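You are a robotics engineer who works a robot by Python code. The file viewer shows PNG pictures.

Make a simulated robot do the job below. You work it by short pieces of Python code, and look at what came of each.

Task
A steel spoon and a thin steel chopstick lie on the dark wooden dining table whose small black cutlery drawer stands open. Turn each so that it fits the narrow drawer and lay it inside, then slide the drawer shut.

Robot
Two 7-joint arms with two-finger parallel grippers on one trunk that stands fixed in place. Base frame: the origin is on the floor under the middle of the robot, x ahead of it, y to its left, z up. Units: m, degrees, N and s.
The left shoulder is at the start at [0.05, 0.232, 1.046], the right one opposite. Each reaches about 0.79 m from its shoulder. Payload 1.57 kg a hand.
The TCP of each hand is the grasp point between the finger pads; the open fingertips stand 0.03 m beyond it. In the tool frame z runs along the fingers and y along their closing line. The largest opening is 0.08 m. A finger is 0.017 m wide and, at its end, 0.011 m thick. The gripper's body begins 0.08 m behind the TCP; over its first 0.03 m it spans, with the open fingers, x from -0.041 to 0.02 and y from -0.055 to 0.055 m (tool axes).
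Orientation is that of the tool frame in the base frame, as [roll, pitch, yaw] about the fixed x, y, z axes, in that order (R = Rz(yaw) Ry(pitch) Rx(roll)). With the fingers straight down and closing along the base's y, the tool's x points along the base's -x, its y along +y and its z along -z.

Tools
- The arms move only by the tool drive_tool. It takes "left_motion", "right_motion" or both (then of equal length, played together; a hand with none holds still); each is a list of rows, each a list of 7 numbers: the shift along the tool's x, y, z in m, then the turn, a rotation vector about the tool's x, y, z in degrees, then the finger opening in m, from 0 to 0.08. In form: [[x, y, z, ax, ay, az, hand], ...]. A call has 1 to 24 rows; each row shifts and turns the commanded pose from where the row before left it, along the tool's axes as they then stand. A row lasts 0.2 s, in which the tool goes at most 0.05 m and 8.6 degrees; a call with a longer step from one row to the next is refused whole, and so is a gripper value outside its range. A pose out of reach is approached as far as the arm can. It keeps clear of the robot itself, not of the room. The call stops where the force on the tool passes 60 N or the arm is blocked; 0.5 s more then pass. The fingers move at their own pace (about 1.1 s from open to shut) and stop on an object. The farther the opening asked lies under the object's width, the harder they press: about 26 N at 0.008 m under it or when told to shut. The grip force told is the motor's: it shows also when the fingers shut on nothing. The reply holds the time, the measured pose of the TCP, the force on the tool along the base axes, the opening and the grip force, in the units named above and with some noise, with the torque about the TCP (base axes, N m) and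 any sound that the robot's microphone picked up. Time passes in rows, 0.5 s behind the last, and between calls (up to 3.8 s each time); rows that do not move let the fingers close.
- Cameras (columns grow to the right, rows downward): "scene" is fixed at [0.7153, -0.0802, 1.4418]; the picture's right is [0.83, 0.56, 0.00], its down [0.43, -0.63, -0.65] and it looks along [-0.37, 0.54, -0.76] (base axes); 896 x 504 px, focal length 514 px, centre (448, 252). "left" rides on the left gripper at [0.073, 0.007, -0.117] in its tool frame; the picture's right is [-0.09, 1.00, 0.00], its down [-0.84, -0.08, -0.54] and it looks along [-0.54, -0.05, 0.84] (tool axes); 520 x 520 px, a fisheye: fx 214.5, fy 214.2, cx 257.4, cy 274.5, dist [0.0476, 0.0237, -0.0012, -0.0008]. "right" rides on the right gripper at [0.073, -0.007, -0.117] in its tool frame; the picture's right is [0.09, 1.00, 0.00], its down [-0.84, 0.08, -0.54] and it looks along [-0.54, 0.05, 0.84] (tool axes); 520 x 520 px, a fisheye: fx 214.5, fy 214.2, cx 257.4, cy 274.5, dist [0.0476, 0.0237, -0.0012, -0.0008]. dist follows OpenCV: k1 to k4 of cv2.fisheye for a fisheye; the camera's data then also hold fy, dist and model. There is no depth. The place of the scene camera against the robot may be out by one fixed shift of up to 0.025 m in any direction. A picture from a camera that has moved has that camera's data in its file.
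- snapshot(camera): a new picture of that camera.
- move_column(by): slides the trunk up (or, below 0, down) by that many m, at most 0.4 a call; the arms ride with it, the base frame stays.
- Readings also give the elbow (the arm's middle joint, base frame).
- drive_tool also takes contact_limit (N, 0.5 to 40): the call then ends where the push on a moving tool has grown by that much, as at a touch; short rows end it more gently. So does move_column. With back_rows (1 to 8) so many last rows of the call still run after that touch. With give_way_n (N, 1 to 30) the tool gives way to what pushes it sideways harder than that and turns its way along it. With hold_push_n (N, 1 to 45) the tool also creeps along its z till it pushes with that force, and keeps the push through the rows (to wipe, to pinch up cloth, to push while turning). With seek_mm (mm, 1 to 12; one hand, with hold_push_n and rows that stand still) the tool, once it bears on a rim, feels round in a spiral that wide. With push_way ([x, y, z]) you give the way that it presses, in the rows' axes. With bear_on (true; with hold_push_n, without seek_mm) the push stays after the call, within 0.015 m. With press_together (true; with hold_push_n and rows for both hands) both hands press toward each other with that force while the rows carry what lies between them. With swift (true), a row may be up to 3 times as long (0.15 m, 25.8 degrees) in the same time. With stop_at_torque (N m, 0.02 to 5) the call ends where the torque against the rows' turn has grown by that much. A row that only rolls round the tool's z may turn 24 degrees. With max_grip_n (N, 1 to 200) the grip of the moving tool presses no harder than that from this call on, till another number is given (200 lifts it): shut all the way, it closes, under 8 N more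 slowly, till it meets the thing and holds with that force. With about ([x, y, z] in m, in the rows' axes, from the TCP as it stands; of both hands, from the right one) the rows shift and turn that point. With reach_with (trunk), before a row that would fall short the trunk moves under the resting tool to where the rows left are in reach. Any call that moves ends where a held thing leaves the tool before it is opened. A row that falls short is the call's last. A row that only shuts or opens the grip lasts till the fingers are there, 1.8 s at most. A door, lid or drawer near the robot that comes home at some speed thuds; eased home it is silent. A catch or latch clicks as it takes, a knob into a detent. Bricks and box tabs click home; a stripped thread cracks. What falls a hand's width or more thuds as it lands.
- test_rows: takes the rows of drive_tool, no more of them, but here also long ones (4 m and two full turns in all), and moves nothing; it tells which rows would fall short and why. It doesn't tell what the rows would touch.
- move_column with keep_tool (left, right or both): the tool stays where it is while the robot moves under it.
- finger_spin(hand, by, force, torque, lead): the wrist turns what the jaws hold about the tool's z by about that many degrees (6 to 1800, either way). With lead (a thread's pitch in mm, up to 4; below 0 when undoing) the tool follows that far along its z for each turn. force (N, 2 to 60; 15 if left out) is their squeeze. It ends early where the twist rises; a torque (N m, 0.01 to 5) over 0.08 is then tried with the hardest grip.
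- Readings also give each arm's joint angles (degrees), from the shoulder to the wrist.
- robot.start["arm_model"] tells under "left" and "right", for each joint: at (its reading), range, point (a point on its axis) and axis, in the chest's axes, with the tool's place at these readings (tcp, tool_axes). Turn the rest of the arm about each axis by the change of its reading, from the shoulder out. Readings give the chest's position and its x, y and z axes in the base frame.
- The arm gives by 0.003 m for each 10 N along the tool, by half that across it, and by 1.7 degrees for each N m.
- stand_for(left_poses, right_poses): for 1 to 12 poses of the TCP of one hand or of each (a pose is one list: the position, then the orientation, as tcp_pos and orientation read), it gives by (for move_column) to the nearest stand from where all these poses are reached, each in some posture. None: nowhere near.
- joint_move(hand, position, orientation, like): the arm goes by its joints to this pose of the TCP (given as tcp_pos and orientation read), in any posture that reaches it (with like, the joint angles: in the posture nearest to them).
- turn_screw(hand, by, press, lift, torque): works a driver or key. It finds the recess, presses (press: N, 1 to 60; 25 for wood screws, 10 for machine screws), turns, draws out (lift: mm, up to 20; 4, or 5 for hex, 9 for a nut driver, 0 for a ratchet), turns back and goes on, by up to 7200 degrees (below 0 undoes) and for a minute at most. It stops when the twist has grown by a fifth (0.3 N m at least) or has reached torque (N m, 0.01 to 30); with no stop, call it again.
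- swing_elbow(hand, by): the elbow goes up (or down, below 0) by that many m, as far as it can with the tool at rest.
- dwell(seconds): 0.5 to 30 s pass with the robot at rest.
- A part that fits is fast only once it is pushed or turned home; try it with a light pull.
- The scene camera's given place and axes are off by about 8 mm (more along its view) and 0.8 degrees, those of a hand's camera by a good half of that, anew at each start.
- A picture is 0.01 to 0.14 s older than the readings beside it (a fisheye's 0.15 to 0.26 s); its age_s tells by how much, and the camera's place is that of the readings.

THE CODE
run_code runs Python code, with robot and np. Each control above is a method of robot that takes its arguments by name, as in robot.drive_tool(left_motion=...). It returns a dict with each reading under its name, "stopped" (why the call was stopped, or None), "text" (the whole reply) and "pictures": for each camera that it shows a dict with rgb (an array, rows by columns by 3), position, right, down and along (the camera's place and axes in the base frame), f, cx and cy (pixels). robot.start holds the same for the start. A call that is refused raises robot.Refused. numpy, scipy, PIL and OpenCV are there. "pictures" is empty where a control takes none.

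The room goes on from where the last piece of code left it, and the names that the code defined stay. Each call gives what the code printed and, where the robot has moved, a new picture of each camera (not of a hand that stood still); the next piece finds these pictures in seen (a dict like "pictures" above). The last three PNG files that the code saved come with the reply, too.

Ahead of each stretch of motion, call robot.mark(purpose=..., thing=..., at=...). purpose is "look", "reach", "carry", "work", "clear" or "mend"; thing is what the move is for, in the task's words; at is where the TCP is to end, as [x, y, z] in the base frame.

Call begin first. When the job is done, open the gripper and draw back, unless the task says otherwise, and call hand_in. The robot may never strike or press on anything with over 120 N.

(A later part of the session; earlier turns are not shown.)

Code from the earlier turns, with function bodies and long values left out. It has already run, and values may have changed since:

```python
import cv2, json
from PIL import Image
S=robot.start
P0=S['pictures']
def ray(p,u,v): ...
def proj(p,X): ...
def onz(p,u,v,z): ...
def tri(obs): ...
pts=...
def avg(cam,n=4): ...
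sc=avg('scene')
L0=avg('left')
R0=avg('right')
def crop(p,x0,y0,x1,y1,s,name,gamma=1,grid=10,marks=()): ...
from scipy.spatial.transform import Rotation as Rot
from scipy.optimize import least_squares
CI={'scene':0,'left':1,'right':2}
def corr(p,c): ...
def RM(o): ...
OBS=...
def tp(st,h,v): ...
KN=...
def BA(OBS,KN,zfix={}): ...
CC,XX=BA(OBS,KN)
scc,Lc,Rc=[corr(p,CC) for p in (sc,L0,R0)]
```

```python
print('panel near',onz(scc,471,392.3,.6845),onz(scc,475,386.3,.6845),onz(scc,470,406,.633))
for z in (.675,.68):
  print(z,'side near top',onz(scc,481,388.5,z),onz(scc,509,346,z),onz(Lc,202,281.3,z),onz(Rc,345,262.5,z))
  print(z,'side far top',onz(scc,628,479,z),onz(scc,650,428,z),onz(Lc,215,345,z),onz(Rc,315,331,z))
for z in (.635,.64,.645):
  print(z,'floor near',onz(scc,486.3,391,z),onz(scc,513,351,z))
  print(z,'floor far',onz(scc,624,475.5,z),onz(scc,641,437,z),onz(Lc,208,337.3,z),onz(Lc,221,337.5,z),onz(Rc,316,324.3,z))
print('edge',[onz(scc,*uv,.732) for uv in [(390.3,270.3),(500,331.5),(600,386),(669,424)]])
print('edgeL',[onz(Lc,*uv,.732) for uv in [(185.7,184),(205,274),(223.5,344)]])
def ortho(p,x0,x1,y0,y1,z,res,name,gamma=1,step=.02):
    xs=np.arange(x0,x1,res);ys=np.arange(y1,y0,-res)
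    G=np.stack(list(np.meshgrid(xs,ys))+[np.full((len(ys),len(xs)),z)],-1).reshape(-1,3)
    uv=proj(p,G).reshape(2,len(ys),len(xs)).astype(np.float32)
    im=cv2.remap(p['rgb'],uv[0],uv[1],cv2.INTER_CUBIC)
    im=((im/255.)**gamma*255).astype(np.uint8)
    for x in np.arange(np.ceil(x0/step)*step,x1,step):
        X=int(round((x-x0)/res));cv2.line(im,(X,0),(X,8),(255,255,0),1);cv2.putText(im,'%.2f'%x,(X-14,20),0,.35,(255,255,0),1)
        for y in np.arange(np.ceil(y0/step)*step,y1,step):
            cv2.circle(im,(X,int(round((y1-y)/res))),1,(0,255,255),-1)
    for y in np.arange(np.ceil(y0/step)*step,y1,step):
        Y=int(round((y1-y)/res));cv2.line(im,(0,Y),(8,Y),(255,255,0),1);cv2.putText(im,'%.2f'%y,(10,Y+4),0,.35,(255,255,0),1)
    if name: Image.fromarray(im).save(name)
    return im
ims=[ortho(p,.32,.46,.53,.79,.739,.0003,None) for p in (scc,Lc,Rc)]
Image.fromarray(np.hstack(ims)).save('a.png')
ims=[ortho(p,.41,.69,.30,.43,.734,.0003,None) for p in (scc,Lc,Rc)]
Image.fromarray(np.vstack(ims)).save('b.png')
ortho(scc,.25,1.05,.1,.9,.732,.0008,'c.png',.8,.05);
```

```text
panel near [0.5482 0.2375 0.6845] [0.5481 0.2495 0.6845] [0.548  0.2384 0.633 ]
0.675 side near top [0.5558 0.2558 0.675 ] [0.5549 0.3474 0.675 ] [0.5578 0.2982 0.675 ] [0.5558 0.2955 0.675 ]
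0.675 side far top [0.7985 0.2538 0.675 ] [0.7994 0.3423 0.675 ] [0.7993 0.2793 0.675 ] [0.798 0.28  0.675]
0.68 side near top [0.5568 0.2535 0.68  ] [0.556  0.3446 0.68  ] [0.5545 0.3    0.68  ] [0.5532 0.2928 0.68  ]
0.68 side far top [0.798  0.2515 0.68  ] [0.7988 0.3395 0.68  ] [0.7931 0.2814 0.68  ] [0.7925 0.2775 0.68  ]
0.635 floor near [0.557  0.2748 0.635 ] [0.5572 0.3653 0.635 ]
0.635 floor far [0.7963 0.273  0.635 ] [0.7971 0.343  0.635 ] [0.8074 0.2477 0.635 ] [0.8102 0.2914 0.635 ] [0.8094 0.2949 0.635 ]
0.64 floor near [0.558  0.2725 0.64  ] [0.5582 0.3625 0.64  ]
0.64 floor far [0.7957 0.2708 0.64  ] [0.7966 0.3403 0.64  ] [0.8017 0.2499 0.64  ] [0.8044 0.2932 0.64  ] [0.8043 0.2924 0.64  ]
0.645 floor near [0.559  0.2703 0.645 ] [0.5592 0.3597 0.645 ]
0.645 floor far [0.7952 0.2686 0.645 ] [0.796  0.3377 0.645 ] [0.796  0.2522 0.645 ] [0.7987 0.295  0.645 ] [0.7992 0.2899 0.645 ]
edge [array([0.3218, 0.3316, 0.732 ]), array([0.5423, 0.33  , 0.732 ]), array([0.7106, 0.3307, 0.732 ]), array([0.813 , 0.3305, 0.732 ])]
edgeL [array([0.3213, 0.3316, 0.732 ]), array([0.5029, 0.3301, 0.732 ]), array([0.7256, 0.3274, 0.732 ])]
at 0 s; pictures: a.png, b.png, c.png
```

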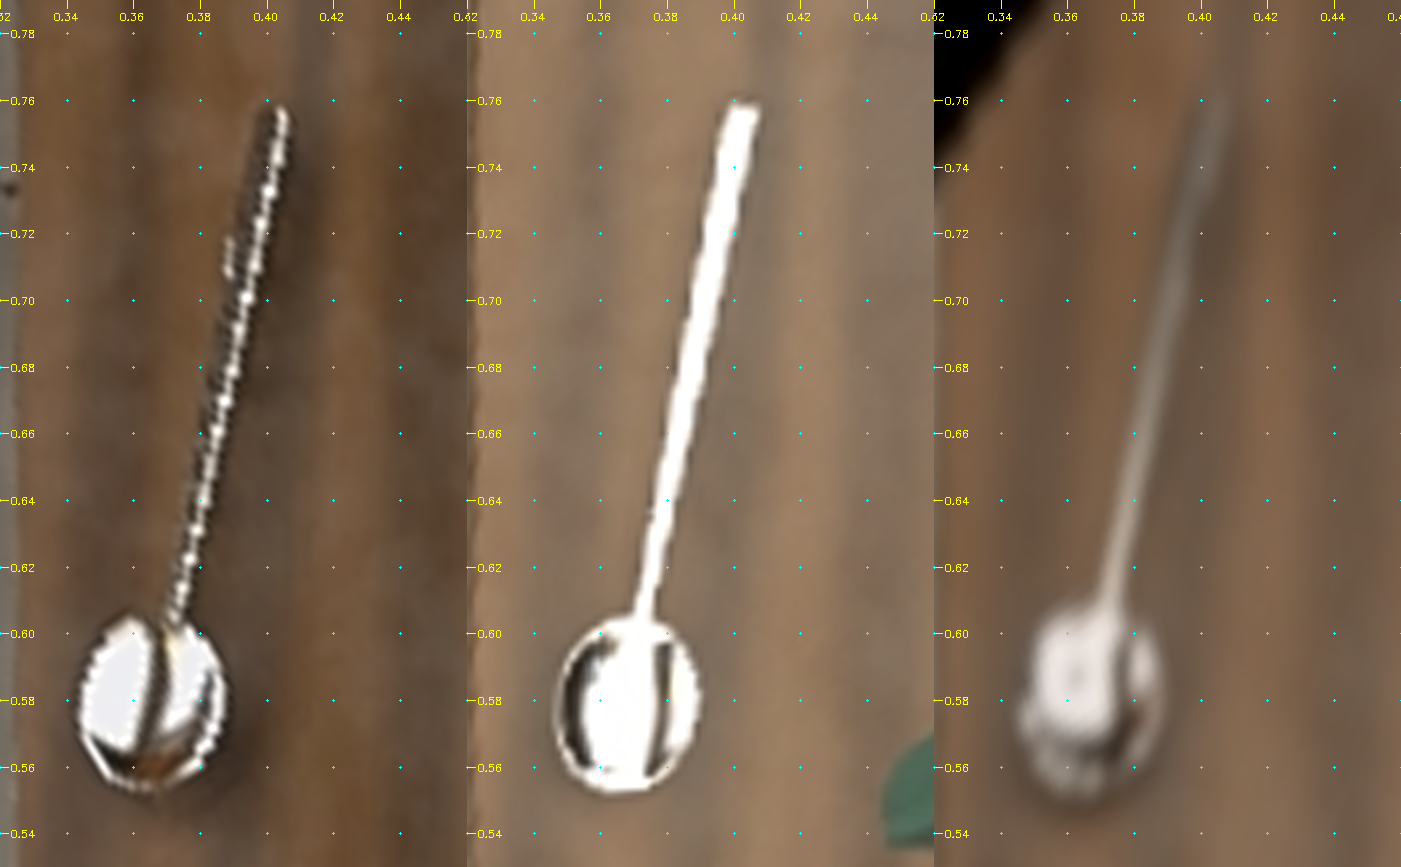

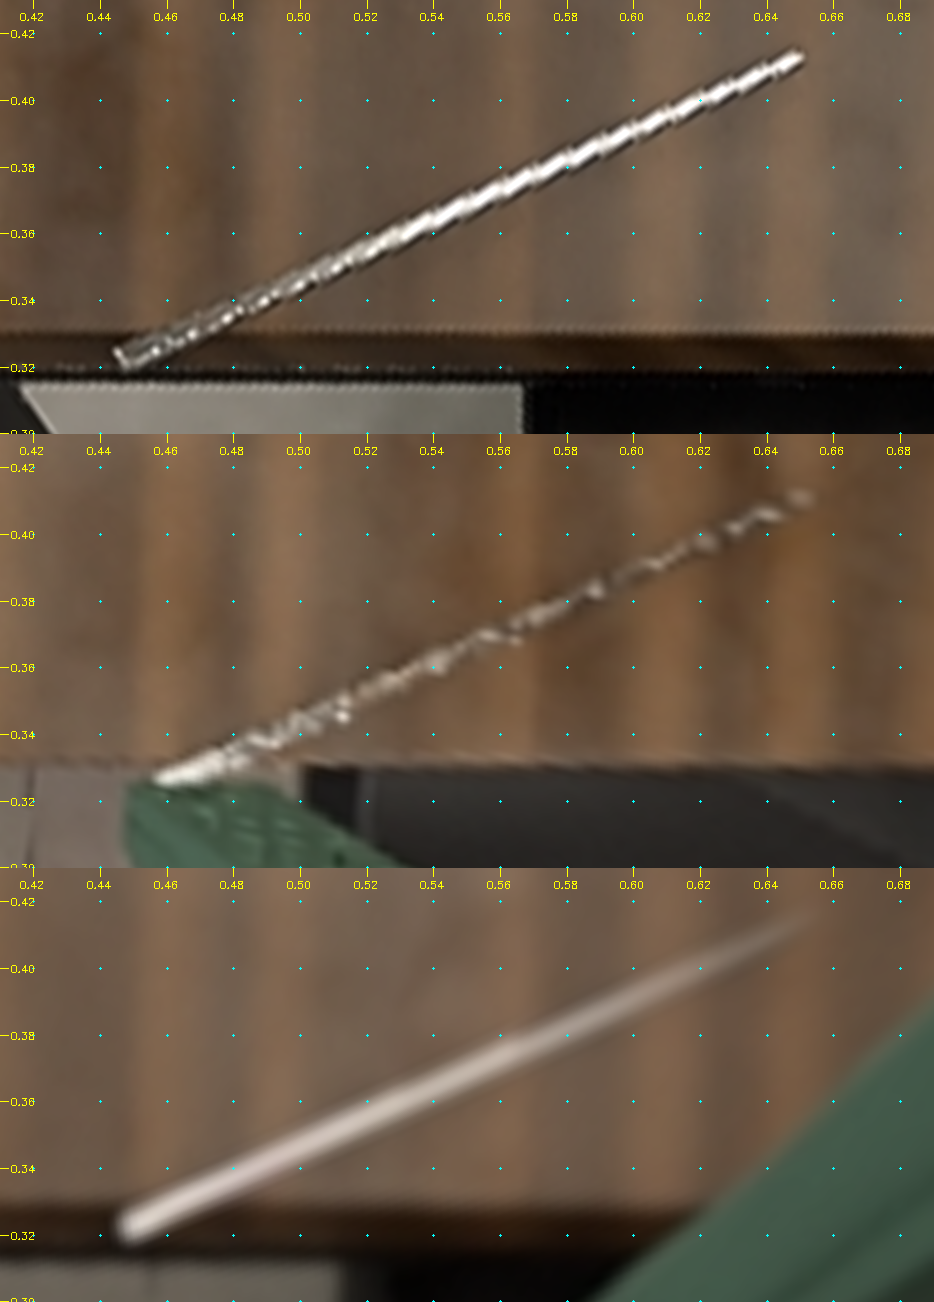

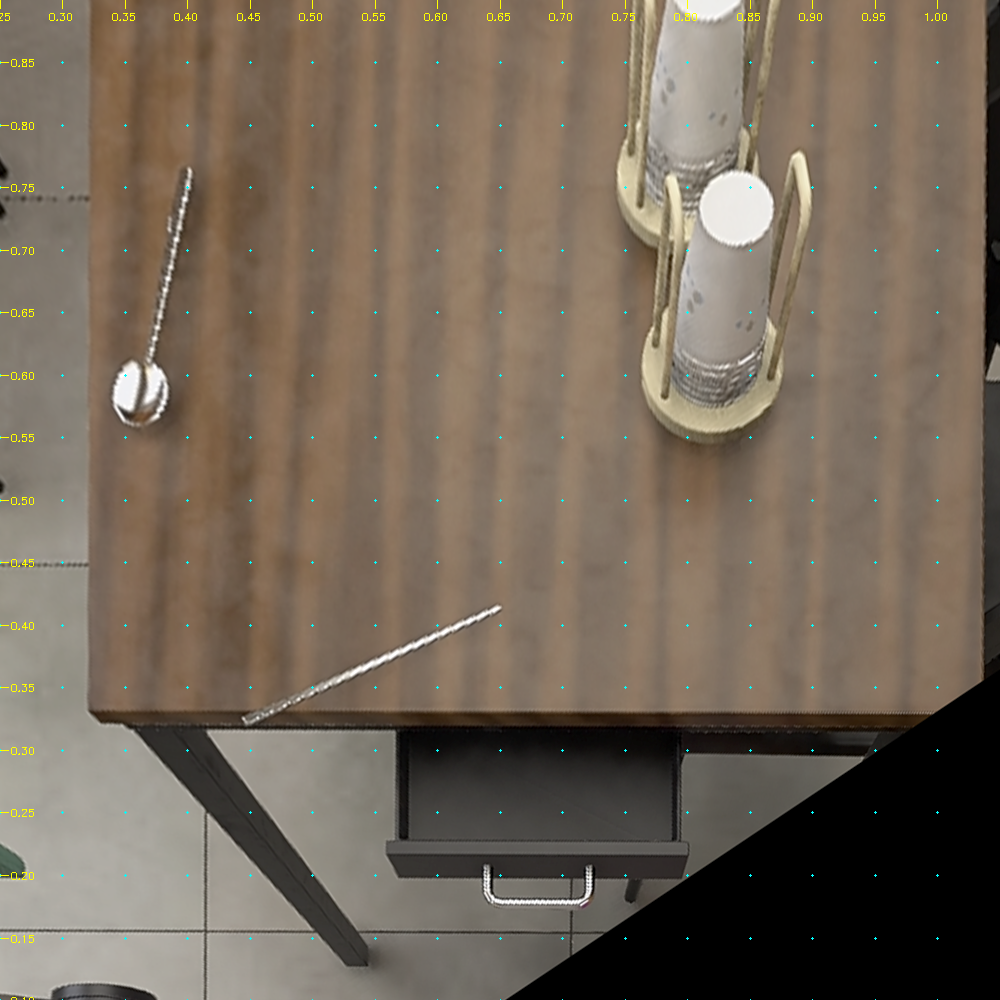

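```python
def Rtool(head,tilt,roll=0):
    # head: heading of the thing's long axis; tilt: fingers lean along the heading; roll: fingertips lean to the left of the heading
    return Rot.from_euler('z',head,degrees=True).as_matrix()@Rot.from_euler('x',roll,degrees=True).as_matrix()@Rot.from_euler('y',-tilt,degrees=True).as_matrix()@np.diag([-1.,1,-1])
def pose(tip,R): return list(map(float,np.r_[np.array(tip)-.03*R[:,2],Rot.from_matrix(R).as_euler('xyz',degrees=True)]))
print(Rtool(0,10,10))
for nm,tip,R in [('spoon g',(.378,.63,.732),Rtool(79,15)),('spoon p',(.65,.30,.645),Rtool(0,15)),('spoon p',(.65,.30,.645),Rtool(0,20)),
  ('chop g',(.514,.353,.732),Rtool(23.6,8))]+[('chop p%d'%t,(.64,.277,.645),Rtool(0,t)) for t in (0,5,8,10,12)]+[('push',(.665,.18,.652),Rtool(0,25,15)),('push',(.665,.30,.652),Rtool(0,25,15))]:
    print(nm,robot.stand_for(left_poses=[pose(tip,R)])['text'])
T=np.array(S['left_tcp_pos']);R=RM(S['left_orientation'])
def intool(p,u,v,T,R,x=.0085):
    o,d=ray(p,u,v);o=R.T@(o-T);d=R.T@d
    return o+d*(x-o[0])/d[0]
for uv in [(308.5,242),(317,241),(323,245),(335,264),(345,268),(391,349),(364,360),(397,350),(196.5,251),(187,251),(182,255),(170,276)]:
    print(uv,intool(Lc,*uv,T,R),intool(L0,*uv,T,R))
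crop(sc,395,40,495,165,8,'a.png',.7,10,[tp(S,'left',[0,0,0])][:0])
crop(sc,185,215,335,375,7,'b.png',.7,10)
crop(L0,80,220,440,440,4,'c.png',.7,20)
```

```text
[[-0.9848  0.      0.1736]
 [ 0.0302  0.9848  0.171 ]
 [-0.171   0.1736 -0.9698]]
spoon g by: 0.0
spoon p by: -0.1
spoon p by: -0.1
chop g by: 0.0
chop p0 by: None
chop p5 by: None
chop p8 by: None
chop p10 by: -0.2
chop p12 by: -0.1
push by: -0.2
push by: -0.2
(308.5, 242) [0.0085 0.0376 0.0216] [0.0085 0.0366 0.0231]
(317, 241) [0.0085 0.0438 0.0224] [0.0085 0.0431 0.0239]
(323, 245) [0.0085 0.0462 0.0155] [0.0085 0.0457 0.0167]
(335, 264) [ 0.0085  0.0464 -0.01  ] [ 0.0085  0.046  -0.0098]
(345, 268) [ 0.0085  0.0507 -0.0149] [ 0.0085  0.0505 -0.0151]
(391, 349) [ 0.0085  0.0499 -0.0708] [ 0.0085  0.0499 -0.0733]
(364, 360) [ 0.0085  0.038  -0.0733] [ 0.0085  0.0377 -0.076 ]
(397, 350) [ 0.0085  0.052  -0.0718] [ 0.0085  0.0521 -0.0743]
(196.5, 251) [ 0.0085 -0.041   0.022 ] [ 0.0085 -0.0457  0.0241]
(187, 251) [ 0.0085 -0.0487  0.0236] [ 0.0085 -0.0539  0.026 ]
(182, 255) [ 0.0085 -0.0508  0.0178] [ 0.0085 -0.0561  0.0199]
(170, 276) [ 0.0085 -0.0502 -0.0092] [ 0.0085 -0.0554 -0.0086]
at 0 s; pictures: scene, a.png, b.png, c.png
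```

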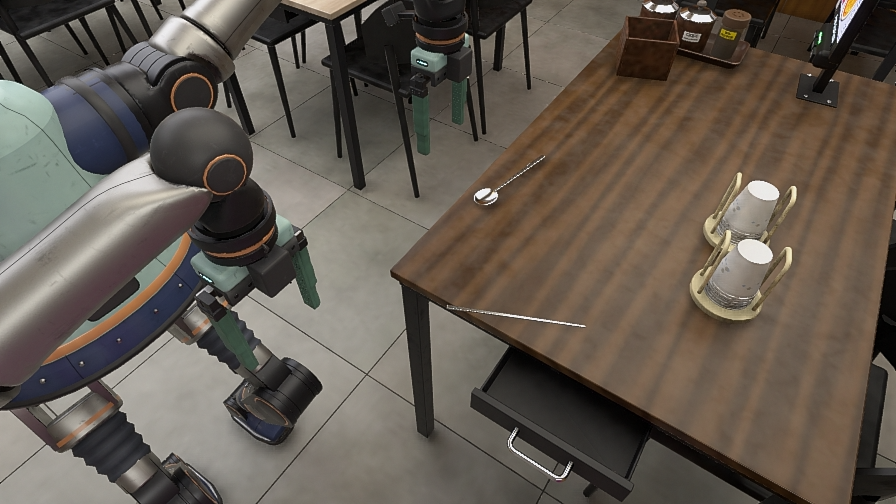

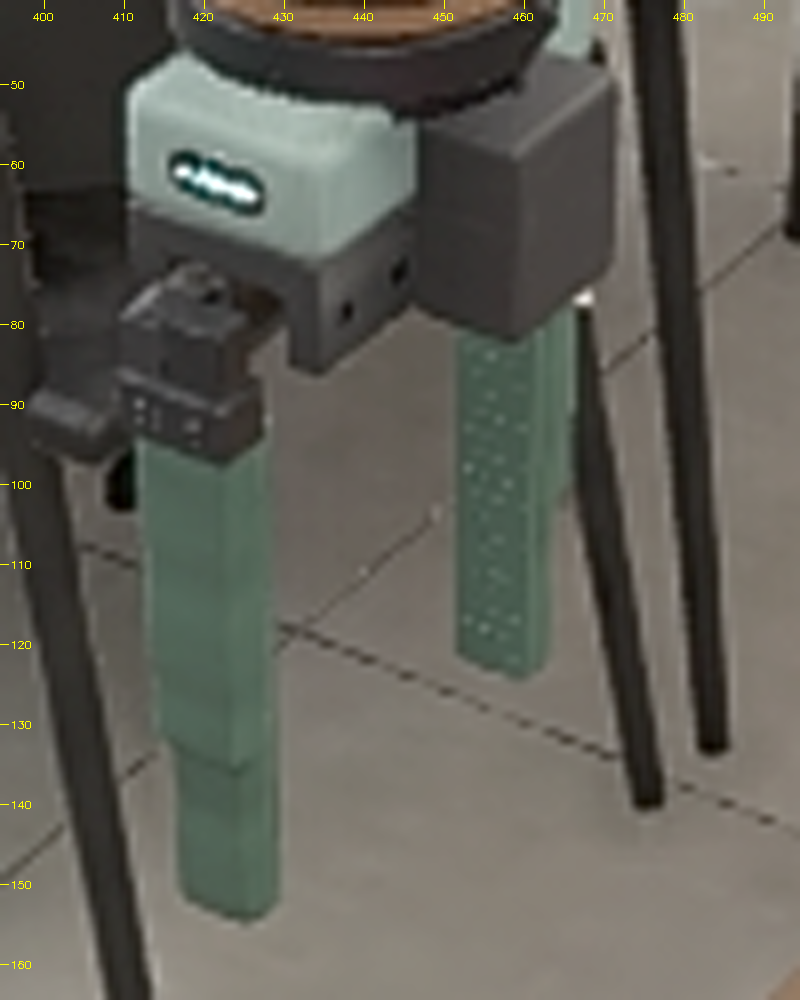

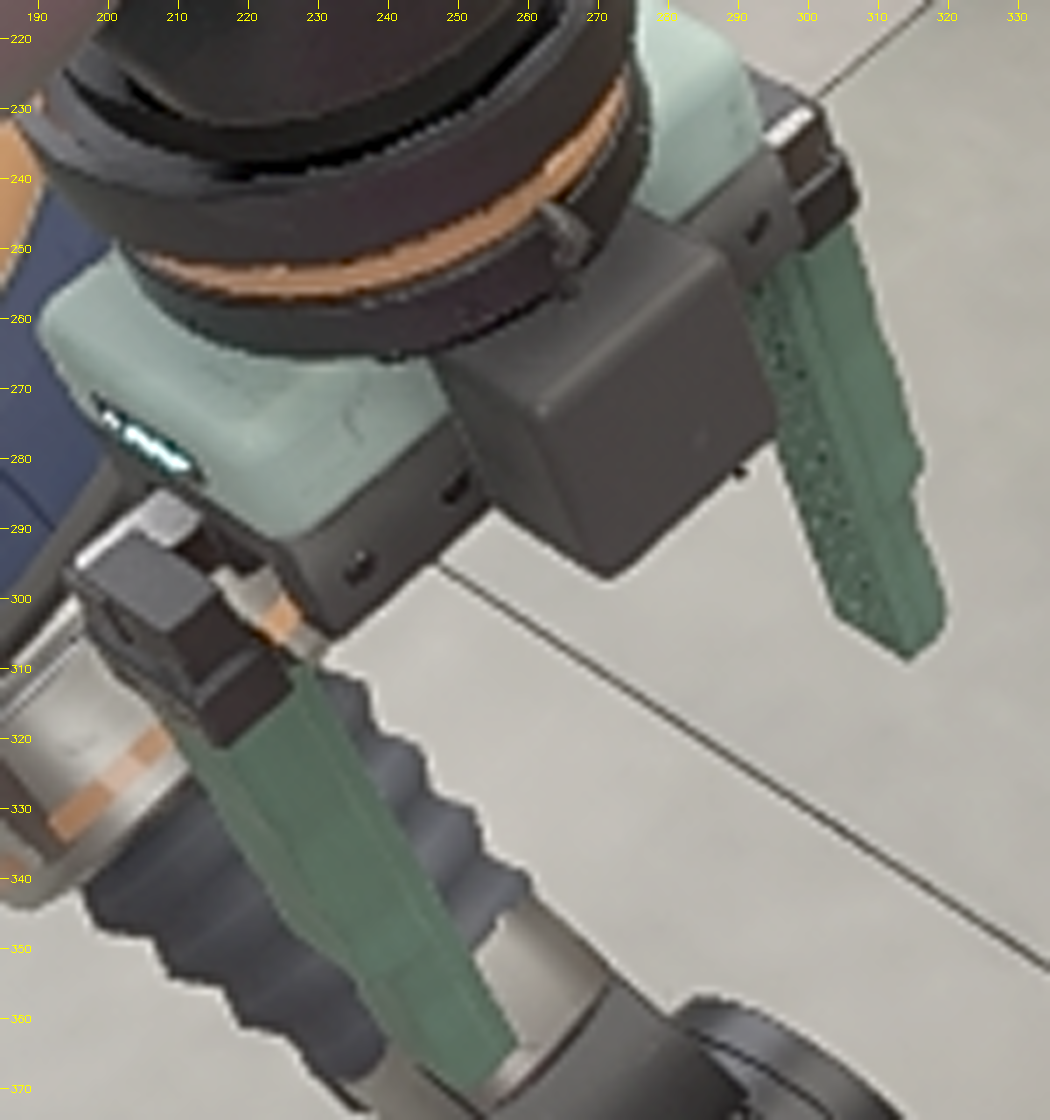

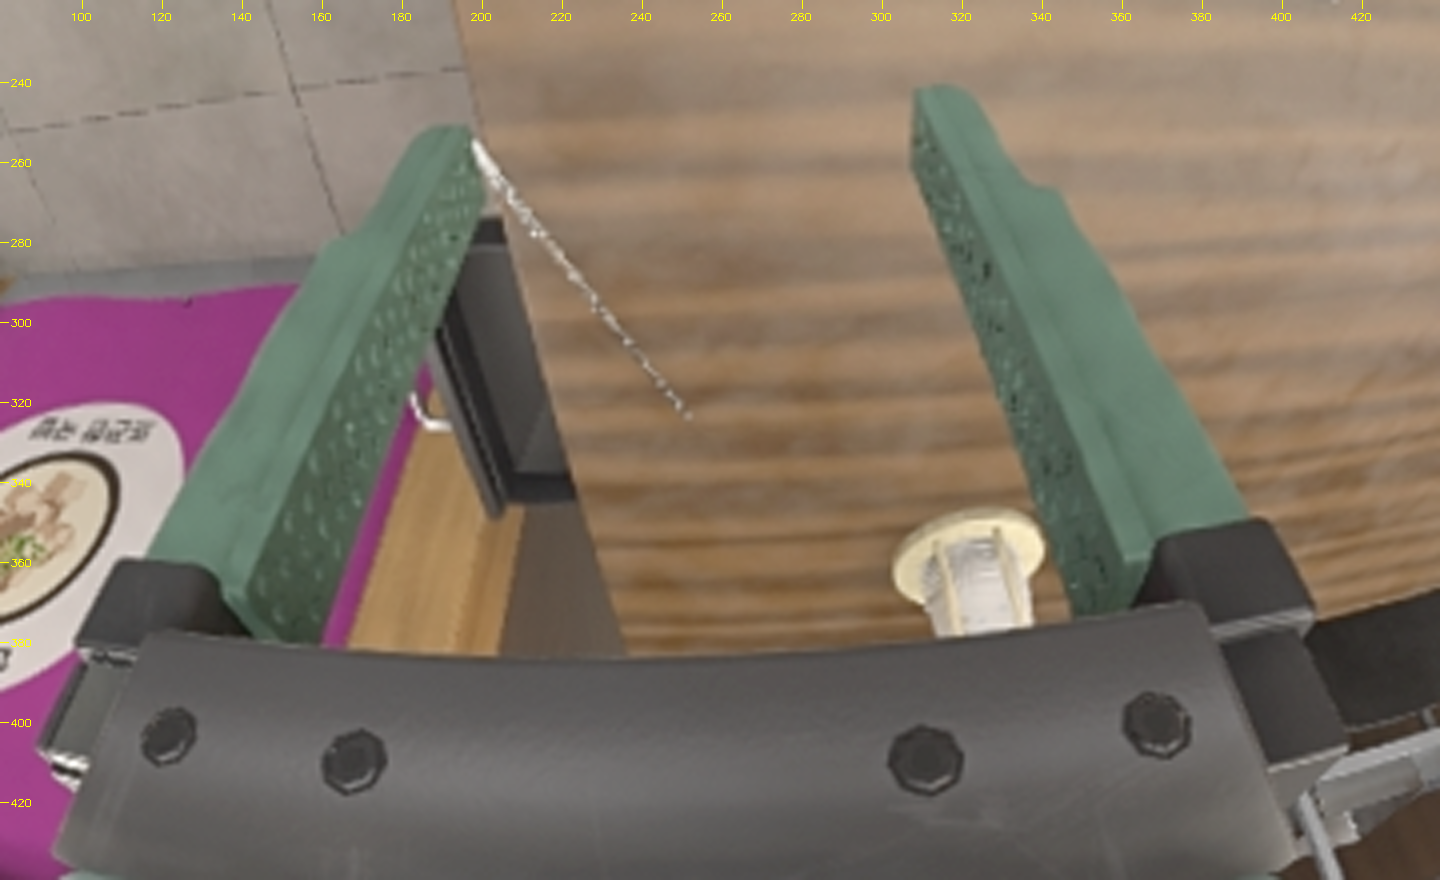

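```python
for nm,tip,R in [('chop p',(.63,.277,.645),Rtool(0,10)),('chop hi',(.63,.29,.76),Rtool(0,10)),('chop p r',(.63,.31,.645),Rtool(0,10,8))]+[('push %d %d %.2f'%(t,r,y),(.665,y,.652),Rtool(0,t,r)) for t in (20,25,30) for r in (0,8) for y in (.18,.31)]:
    print(nm,robot.stand_for(left_poses=[pose(tip,R)])['text'])
SYM=[((308.5,242),(196.5,251),.04),((345,268),(161,280),None),((397,349.5),(109.5,359.5),None),((307,259.5),(200.7,268.5),.04),((364,360),(137.5,367.5),None)]
T0=np.array(S['left_tcp_pos']);R0m=RM(S['left_orientation'])
def BA(OBS,KN,zfix={},verbose=True):
    names=list(OBS)
    X0=np.array([tri(OBS[n])[0] for n in names]+[intool(L0,*s[0],T0,R0m) for s in SYM])
    sig=np.array([[.012,.012,.015,.01,.01,.01],[.003,.003,.004,.006,.006,.006],[.003,.003,.004,.006,.006,.006]])
    def res(v):
        c=v[:18].reshape(3,6);X=v[18:].reshape(-1,3);r=[(c/sig).ravel()]
        cache={}
        def C(p):
            if id(p) not in cache: cache[id(p)]=corr(p,c)
            return cache[id(p)]
        for n,x in zip(names,X):
            for p,u,w in OBS[n]: r.append((proj(C(p),x)-[u,w])/.6)
            if n[0]=='J': r.append([x[2]/.002])
            if n in zfix: r.append([(x[2]-zfix[n])/.001])
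        for s,x in zip(SYM,X[len(names):]):
            r.append((proj(C(L0),T0+R0m@x)-s[0])/1.);r.append((proj(C(L0),T0+R0m@(x*[1,-1,1]))-s[1])/1.)
            if s[2]: r.append([(x[1]-s[2])/.001])
        for p,x,uv in KN: r.append((proj(C(p),x)-uv)/1.2)
        return np.concatenate(r)
    s=least_squares(res,np.r_[np.zeros(18),X0.ravel()],loss='soft_l1',f_scale=2,x_scale=.01)
    c=s.x[:18].reshape(3,6);A=s.x[18:].reshape(-1,3);X=dict(zip(names,A))
    print(c);print(A[len(names):])
    for n in names: print(n,X[n],[tuple((proj(corr(p,c),X[n])-[u,w]).round(1).tolist()) for p,u,w in OBS[n]])
    return c,X
CC,XX=BA(OBS,KN)
print(R0m.T@(L0['position']-T0),R0m.T@(P0['left']['position']-T0))
```

```text
chop p by: -0.1
chop hi by: 0.0
chop p r by: -0.1
push 20 0 0.18 by: -0.1
push 20 0 0.31 by: -0.1
push 20 8 0.18 by: -0.1
push 20 8 0.31 by: -0.1
push 25 0 0.18 by: -0.2
push 25 0 0.31 by: -0.2
push 25 8 0.18 by: -0.2
push 25 8 0.31 by: -0.2
push 30 0 0.18 by: -0.2
push 30 0 0.31 by: -0.2
push 30 8 0.18 by: -0.2
push 30 8 0.31 by: -0.2
[[ 0.0011  0.0074  0.0082  0.0054  0.0057  0.0037]
 [ 0.004  -0.0012  0.005   0.0013  0.0039 -0.0075]
 [ 0.0034  0.0034 -0.0068 -0.0036 -0.0058 -0.0027]]
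[[ 0.0082  0.0401  0.0251]
 [ 0.0065  0.0553 -0.0088]
 [ 0.0102  0.0543 -0.0709]
 [-0.0062  0.0398  0.0249]
 [ 0.0076  0.0416 -0.0714]]
corner [0.3206 0.3315 0.7299] [(-0.1, 0.3), (0.3, 0.1), (0.0, -0.0)]
chop_thick [0.4451 0.3233 0.7312] [(-0.1, 0.4), (0.5, 0.1)]
chop_tip [0.6507 0.4137 0.7346] [(0.1, -0.3), (-0.4, -0.5), (-0.1, 0.2)]
spoon_end [0.4013 0.7606 0.7361] [(0.1, -0.3), (-0.2, -0.6), (-0.1, 0.3)]
spoon_bowl [0.3652 0.5789 0.7385] [(0.1, 0.1), (0.1, 0.3), (-0.1, -0.3)]
pan_ff [0.8068 0.2371 0.6838] [(-0.1, -0.1), (-0.3, 0.3), (0.2, -0.2)]
pan_fb [0.8074 0.2474 0.683 ] [(-0.1, 0.0), (-0.1, 0.3), (0.1, -0.2)]
pan_fbot [0.807  0.2376 0.6317] [(0.0, -0.0), (-0.0, -0.0)]
post_far [0.723  0.2371 0.6602] [(0.2, -0.3), (-0.9, -0.2)]
h_far [0.7189 0.2053 0.6626] [(-0.1, 0.1), (0.3, 0.3), (-0.0, -0.2)]
h_near [0.6362 0.2064 0.6631] [(-0.2, 0.3), (0.7, 0.2)]
J1 [ 0.0985  0.4006 -0.    ] [(0.1, -0.0), (-0.0, -0.3), (-0.0, 0.2)]
J2 [0.098  0.9995 0.0001] [(-0.2, 0.0), (0.1, -0.1)]
J3 [ 0.6969  0.3987 -0.0002] [(-0.1, -0.1), (-0.2, 0.2)]
J4 [ 0.6987 -0.2008  0.    ] [(-0.1, -0.1), (0.1, 0.1)]
[ 0.0735  0.0059 -0.116 ] [ 0.0735  0.0059 -0.116 ]
at 0 s; pictures: scene
```

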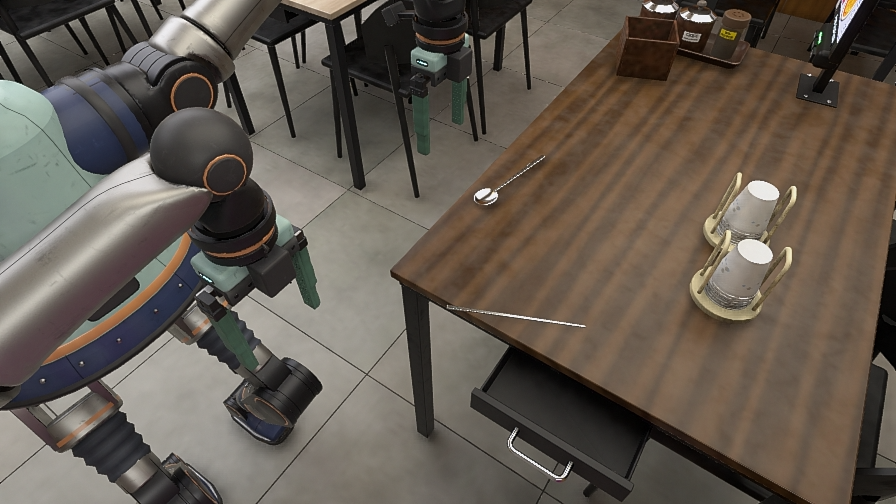

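```python
from scipy.interpolate import CubicSpline, PchipInterpolator
from scipy.spatial.transform import Slerp
ST=[S]
def cur(): return np.array(ST[-1]['left_tcp_pos']),RM(ST[-1]['left_orientation'])
def show(r):
    ST.append(r)
    print('stopped:',r['stopped']);print({k:r[k] for k in r if k.startswith('left') or k in('clock','chest position')})
    extra=[l for l in r['text'].split('\n') if not l.startswith(('left_','right_','clock','chest','trunk'))]
    print(extra)
def bez(C,t):
    C=[np.array(c,float) for c in C]
    while len(C)>1: C=[a*(1-t)+b*t for a,b in zip(C[:-1],C[1:])]
    return C[0]
def mkrows(pf,Rf,g,vmax=.04,wmax=7.5,nmin=2):
    # pf,Rf: pose as function of t in 0..1; eased rows within the step limits
    ts=np.linspace(0,1,401);P=np.array([pf(t) for t in ts]);Rs=[Rf(t) for t in ts]
    dl=np.linalg.norm(np.diff(P,axis=0),axis=1)/vmax
    da=np.array([np.degrees(Rot.from_matrix(a.T@b).magnitude()) for a,b in zip(Rs[:-1],Rs[1:])])/wmax
    s=np.r_[0,np.cumsum((dl**4+da**4)**.25+1e-9)]
    n=nmin
    while True:
        w=np.array([min(1,(i+.7)/2.4,(n-1-i+.6)/2.6) for i in range(n)])
        if w.sum()>=s[-1]: break
        n+=1
    tk=np.interp(np.r_[0,np.cumsum(w)]/w.sum()*s[-1],s,ts)
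    rows=[]
    for a,b in zip(tk[:-1],tk[1:]):
        Ra,Rb=Rf(a),Rf(b)
        rows.append([float(x) for x in np.r_[Ra.T@(pf(b)-pf(a)),Rot.from_matrix(Ra.T@Rb).as_rotvec(degrees=True),g(b) if callable(g) else g]])
    return rows
def path(ctrl,R1,g,t0=0,t1=1,start=None,**k):
    p0,Ra=start or cur()
    w=Rot.from_matrix(Ra.T@R1).as_rotvec()
    def Rf(t):
        u=np.clip((t-t0)/(t1-t0),0,1)
        if t0>0 or t1<1: u=u*u*(3-2*u)
        return Ra@Rot.from_rotvec(w*u).as_matrix()
    return mkrows(lambda t:bez([p0]+list(ctrl),t),Rf,g,**k)
TIP=.028
def tcp(tip,R): return np.array(tip)-TIP*R[:,2]
hs=78.85;us=np.array([np.cos(np.radians(hs)),np.sin(np.radians(hs)),0])
Gs=np.array([.3655,.579,.730])+.052*us
Rs_=Rtool(hs,14)
pre=tcp(Gs+[0,0,.035],Rs_)
robot.mark(purpose='reach',thing='steel spoon',at=pre.tolist())
show(robot.move_column(by=-.13))
rows=path([pre+[0,-.01,.05],pre],Rs_,lambda t:.08-.05*min(1,t*1.3))
print(len(rows),robot.test_rows(left_motion=rows)['text'])
```

```text
stopped: None
{'clock': 2.2, 'left_tcp_pos': [0.3511, 0.4475, 0.8544], 'left_orientation': [180.0, 0.0, 180.0], 'left_wrist_force': [-0.4, 0.6, -0.2], 'left_moment': [0.0, 0.0, 0.0], 'left_grip_width': 0.08, 'left_grip_force': 0.2, 'left_joint angles': [-1.1, 113.7, 10.3, 101.0, 115.0, -93.6, 14.2], 'left_elbow': [0.0714, 0.4992, 1.0393], 'chest position': [0.0005, 0.0009, 0.9159]}
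[]
14 every row is in reach
at 2 s; pictures: scene, right, left
```

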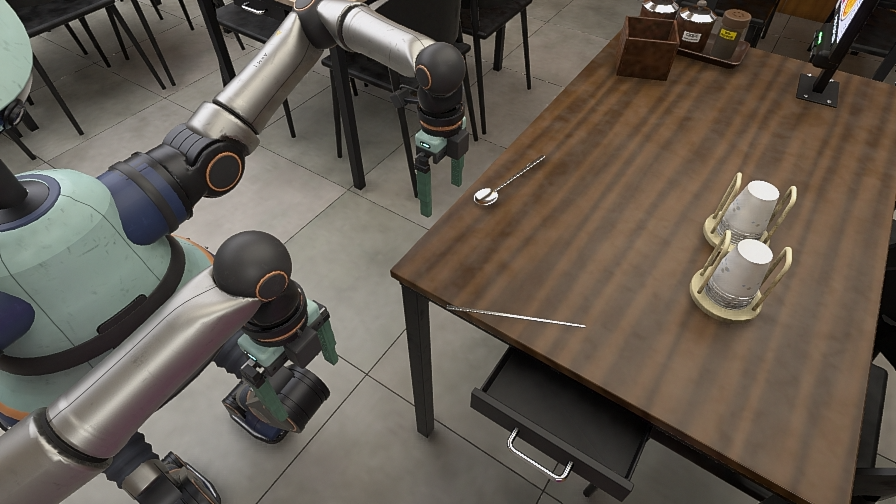

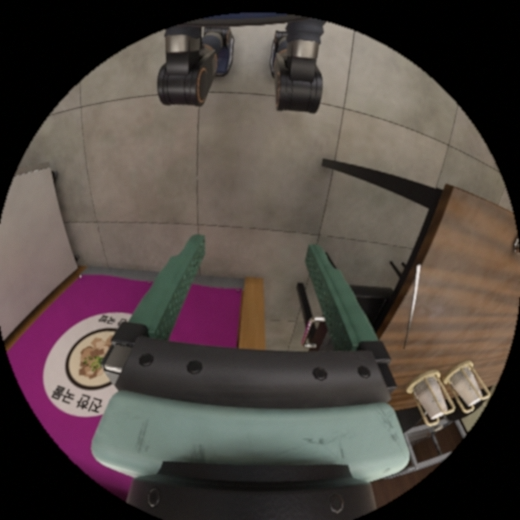

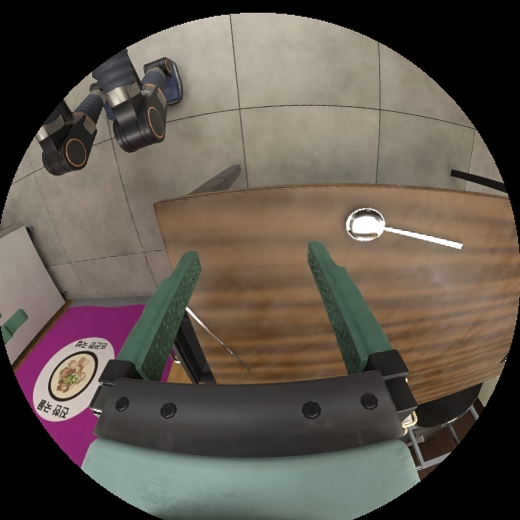

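```python
def avg(cam,n=4):
    ps=[robot.snapshot(camera=cam)['pictures'][cam] for i in range(n)]
    p=dict(ps[0]); p['rgb']=np.mean([q['rgb'].astype(float) for q in ps],0).round().astype(np.uint8)
    for k in ['position','right','down','along']:
        p[k]=np.mean([q[k] for q in ps],0)
    p['cam']=cam
    return p
L1=avg('left');R1=avg('right');sc1=avg('scene',2)
L1c=corr(L1,CC)
for n in ['corner','spoon_bowl','spoon_end','chop_tip']: print(n,proj(L1c,XX[n]),proj(corr(R1,CC),XX[n]))
show(robot.drive_tool(left_motion=rows))
L2=avg('left');L2c=corr(L2,CC)
crop(L1c,140,170,480,390,4,'a.png',1,20,[XX[n] for n in ['corner','spoon_bowl','spoon_end','chop_tip']])
crop(L2c,190,110,340,390,4,'b.png',1,20,[XX[n] for n in ['spoon_bowl','spoon_end']]+[Gs])
ims=[ortho(p,.32,.46,.53,.79,.738,.0003,None) for p in (corr(sc,CC),L1c,L2c)]
Image.fromarray(np.hstack(ims)).save('c.png')
print(pre)
```

```text
corner [153.7762 202.186 ] [453.1565 186.8184]
spoon_bowl [365.9056 224.0304] [521.5013 244.0509]
spoon_end [461.647  246.1363] [541.8244 267.959 ]
chop_tip [251.2661 370.3367] [403.7571 349.2335]
stopped: None
{'clock': 5.3, 'left_tcp_pos': [0.3759, 0.6234, 0.7907], 'left_orientation': [-179.9, 13.8, -100.8], 'left_wrist_force': [0.2, 0.0, 0.2], 'left_moment': [-0.02, -0.02, 0.02], 'left_grip_width': 0.0307, 'left_grip_force': 0.0, 'left_joint angles': [-10.1, 112.6, -1.6, 79.2, 101.3, -77.7, 70.6], 'left_elbow': [0.089, 0.503, 1.0266], "left joints allow a turn about the tool's z of": [240.0, -100.0], 'chest position': [0.0007, -0.0, 0.9153]}
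["left joints allow a turn about the tool's z of: [240.0, -100.0]"]
[0.3742 0.6234 0.7922]
at 5 s; pictures: scene, left, a.png, b.png, c.png
```

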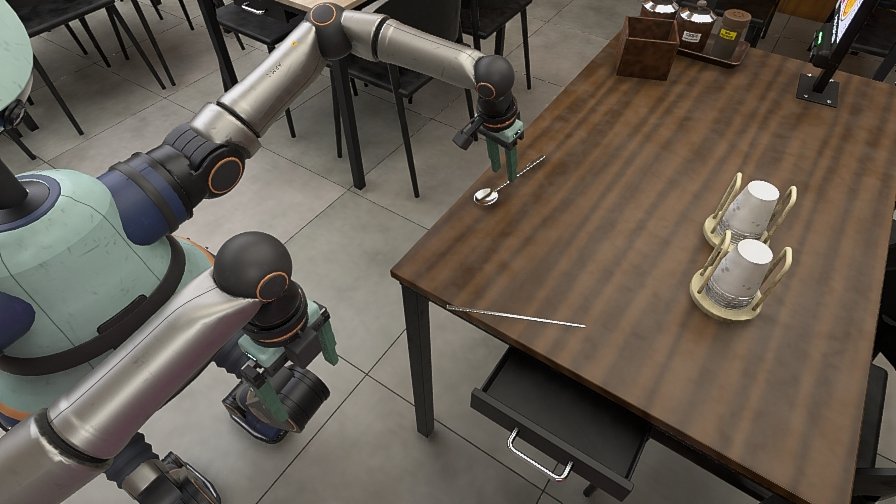

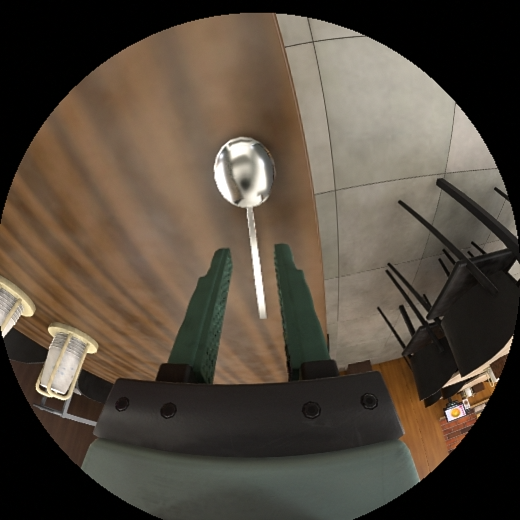

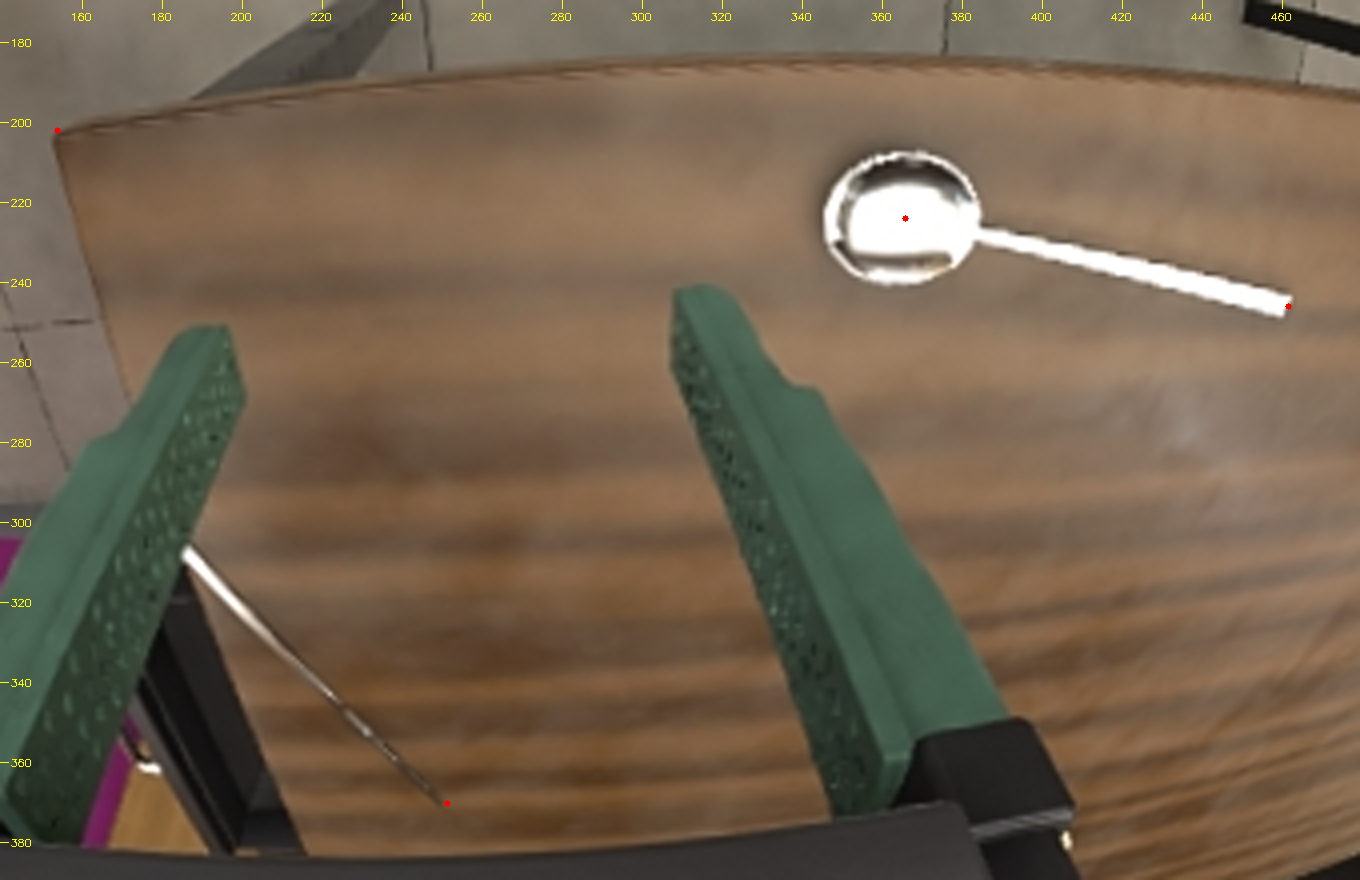

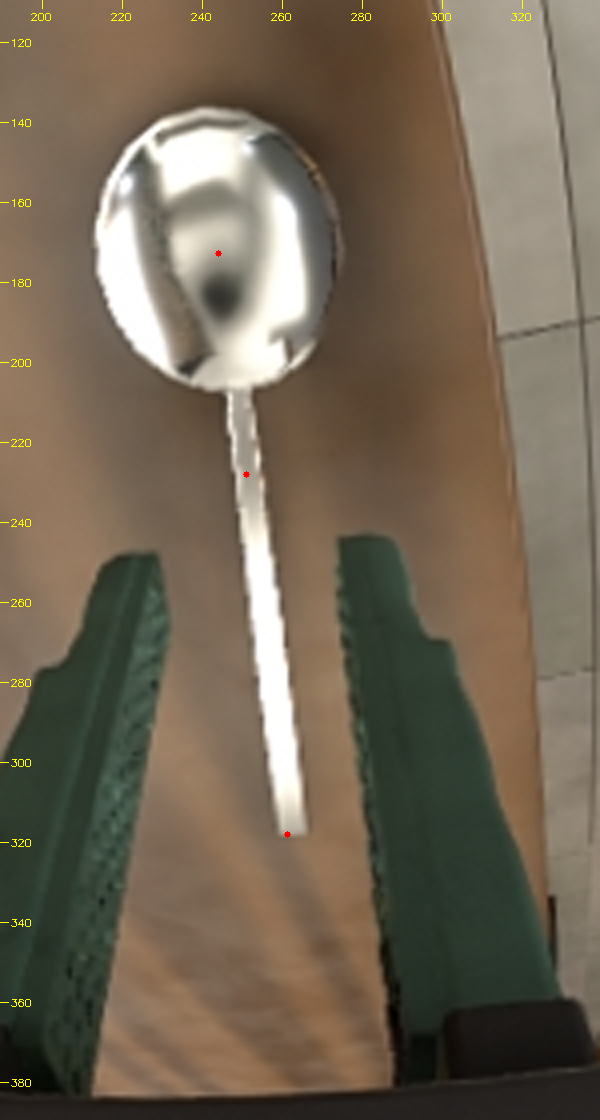

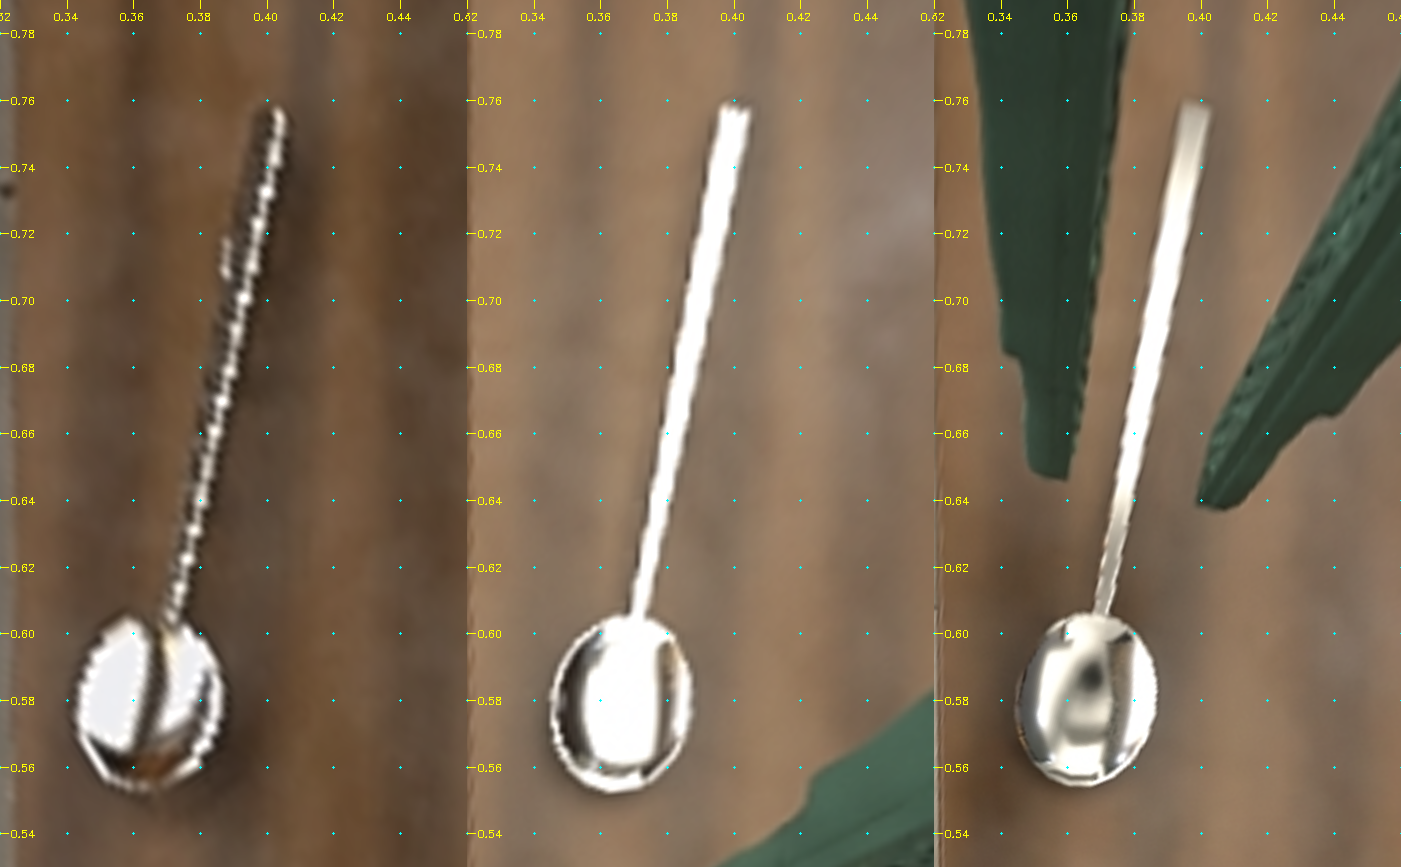

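```python
def camtool(p,r):
    T=np.array(r['left_tcp_pos']);R=RM(r['left_orientation']);return R.T@(p['position']-T)
def here(n=6):
    rs=[robot.snapshot(camera='left') for i in range(n)]
    if 'left_tcp_pos' not in rs[0]: return cur()
    return np.mean([r['left_tcp_pos'] for r in rs],0),Rot.from_euler('xyz',[r['left_orientation'] for r in rs],degrees=True).mean().as_matrix()
p,R=here();print(p,Rot.from_matrix(R).as_euler('xyz',degrees=True))
def lin(ds,g,R):
    return [[float(x) for x in np.r_[R.T@np.array(d,float),0,0,0,(g[i] if hasattr(g,'__len__') else g)]] for i,d in enumerate(ds)]
dx=.3737+(p[1]-.6234)*.188-p[0]
dz=p[2]-.766
ds=[[dx/5,0,-dz/5]]*5+[[0,0,-.002]]+[[0,0,-.0012]]*8
robot.mark(purpose='reach',thing='steel spoon',at=[.3737,.6234,.760])
show(robot.drive_tool(left_motion=lin(ds,.022,R),contact_limit=3))
print(here())
```

```text
[0.3759 0.6234 0.7907] [-179.9   13.8 -100.8]
stopped: stopped in row 11 (left hand): the force on the tool changed by as much as was asked; the commanded pose now lies on the row's line, as far along as the tool got
{'clock': 8.0, 'left_tcp_pos': [0.3733, 0.6243, 0.7607], 'left_orientation': [-179.9, 13.8, -100.8], 'left_wrist_force': [-0.3, -0.5, -1.0], 'left_moment': [0.01, -0.02, -0.01], 'left_grip_width': 0.0216, 'left_grip_force': 0.1, 'left_joint angles': [-11.1, 110.2, -3.0, 80.9, 98.9, -74.7, 72.3], 'left_elbow': [0.0873, 0.5078, 1.0131], "left joints allow a turn about the tool's z of": [240.0, -100.0], 'chest position': [0.0007, -0.0, 0.9153]}
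["left joints allow a turn about the tool's z of: [240.0, -100.0]", "stopped in row 11 (left hand): the force on the tool changed by as much as was asked; the commanded pose now lies on the row's line, as far along as the tool got"]
(array([0.3733, 0.6243, 0.7607]), array([[-0.182 , -0.9822,  0.0464],
       [-0.9539,  0.1878,  0.234 ],
       [-0.2385, -0.0017, -0.9711]]))
at 8 s; pictures: scene, left
```

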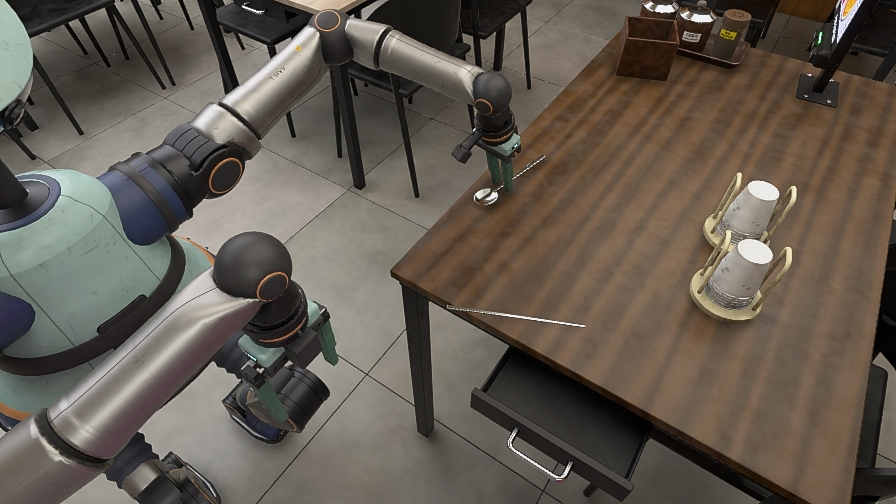

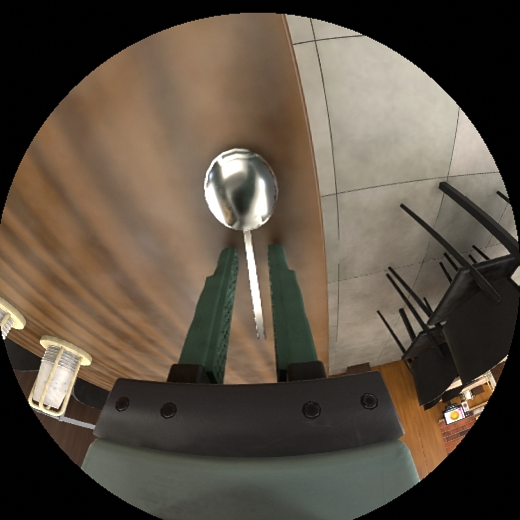

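```python
L3=avg('left')
robot.mark(purpose='reach',thing='steel spoon',at=[.3745,.624,.761])
show(robot.drive_tool(left_motion=[[0,-.0015,0,0,0,0,.012],[0,0,0,0,0,0,0],[0,0,0,0,0,0,0]]))
L4=avg('left')
crop(L3,190,130,330,390,4,'a.png',1,20);crop(L4,190,130,330,390,4,'b.png',1,20)
```

```text
stopped: None
{'clock': 8.8, 'left_tcp_pos': [0.3748, 0.6231, 0.7598], 'left_orientation': [-179.9, 13.8, -100.9], 'left_wrist_force': [-0.1, 0.1, -0.5], 'left_mean force': [-0.15, 0.11, -0.39], 'left_moment': [0.02, 0.0, 0.03], 'left_grip_width': 0.0078, 'left_grip_force': 26.1, 'left_joint angles': [-11.8, 110.3, -2.4, 80.7, 99.1, -74.6, 72.3], 'left_elbow': [0.0874, 0.5104, 1.0109], "left joints allow a turn about the tool's z of": [240.0, -100.0], 'chest position': [0.0007, -0.0, 0.9153]}
["left joints allow a turn about the tool's z of: [240.0, -100.0]"]
at 9 s; pictures: scene, left, a.png, b.png
```

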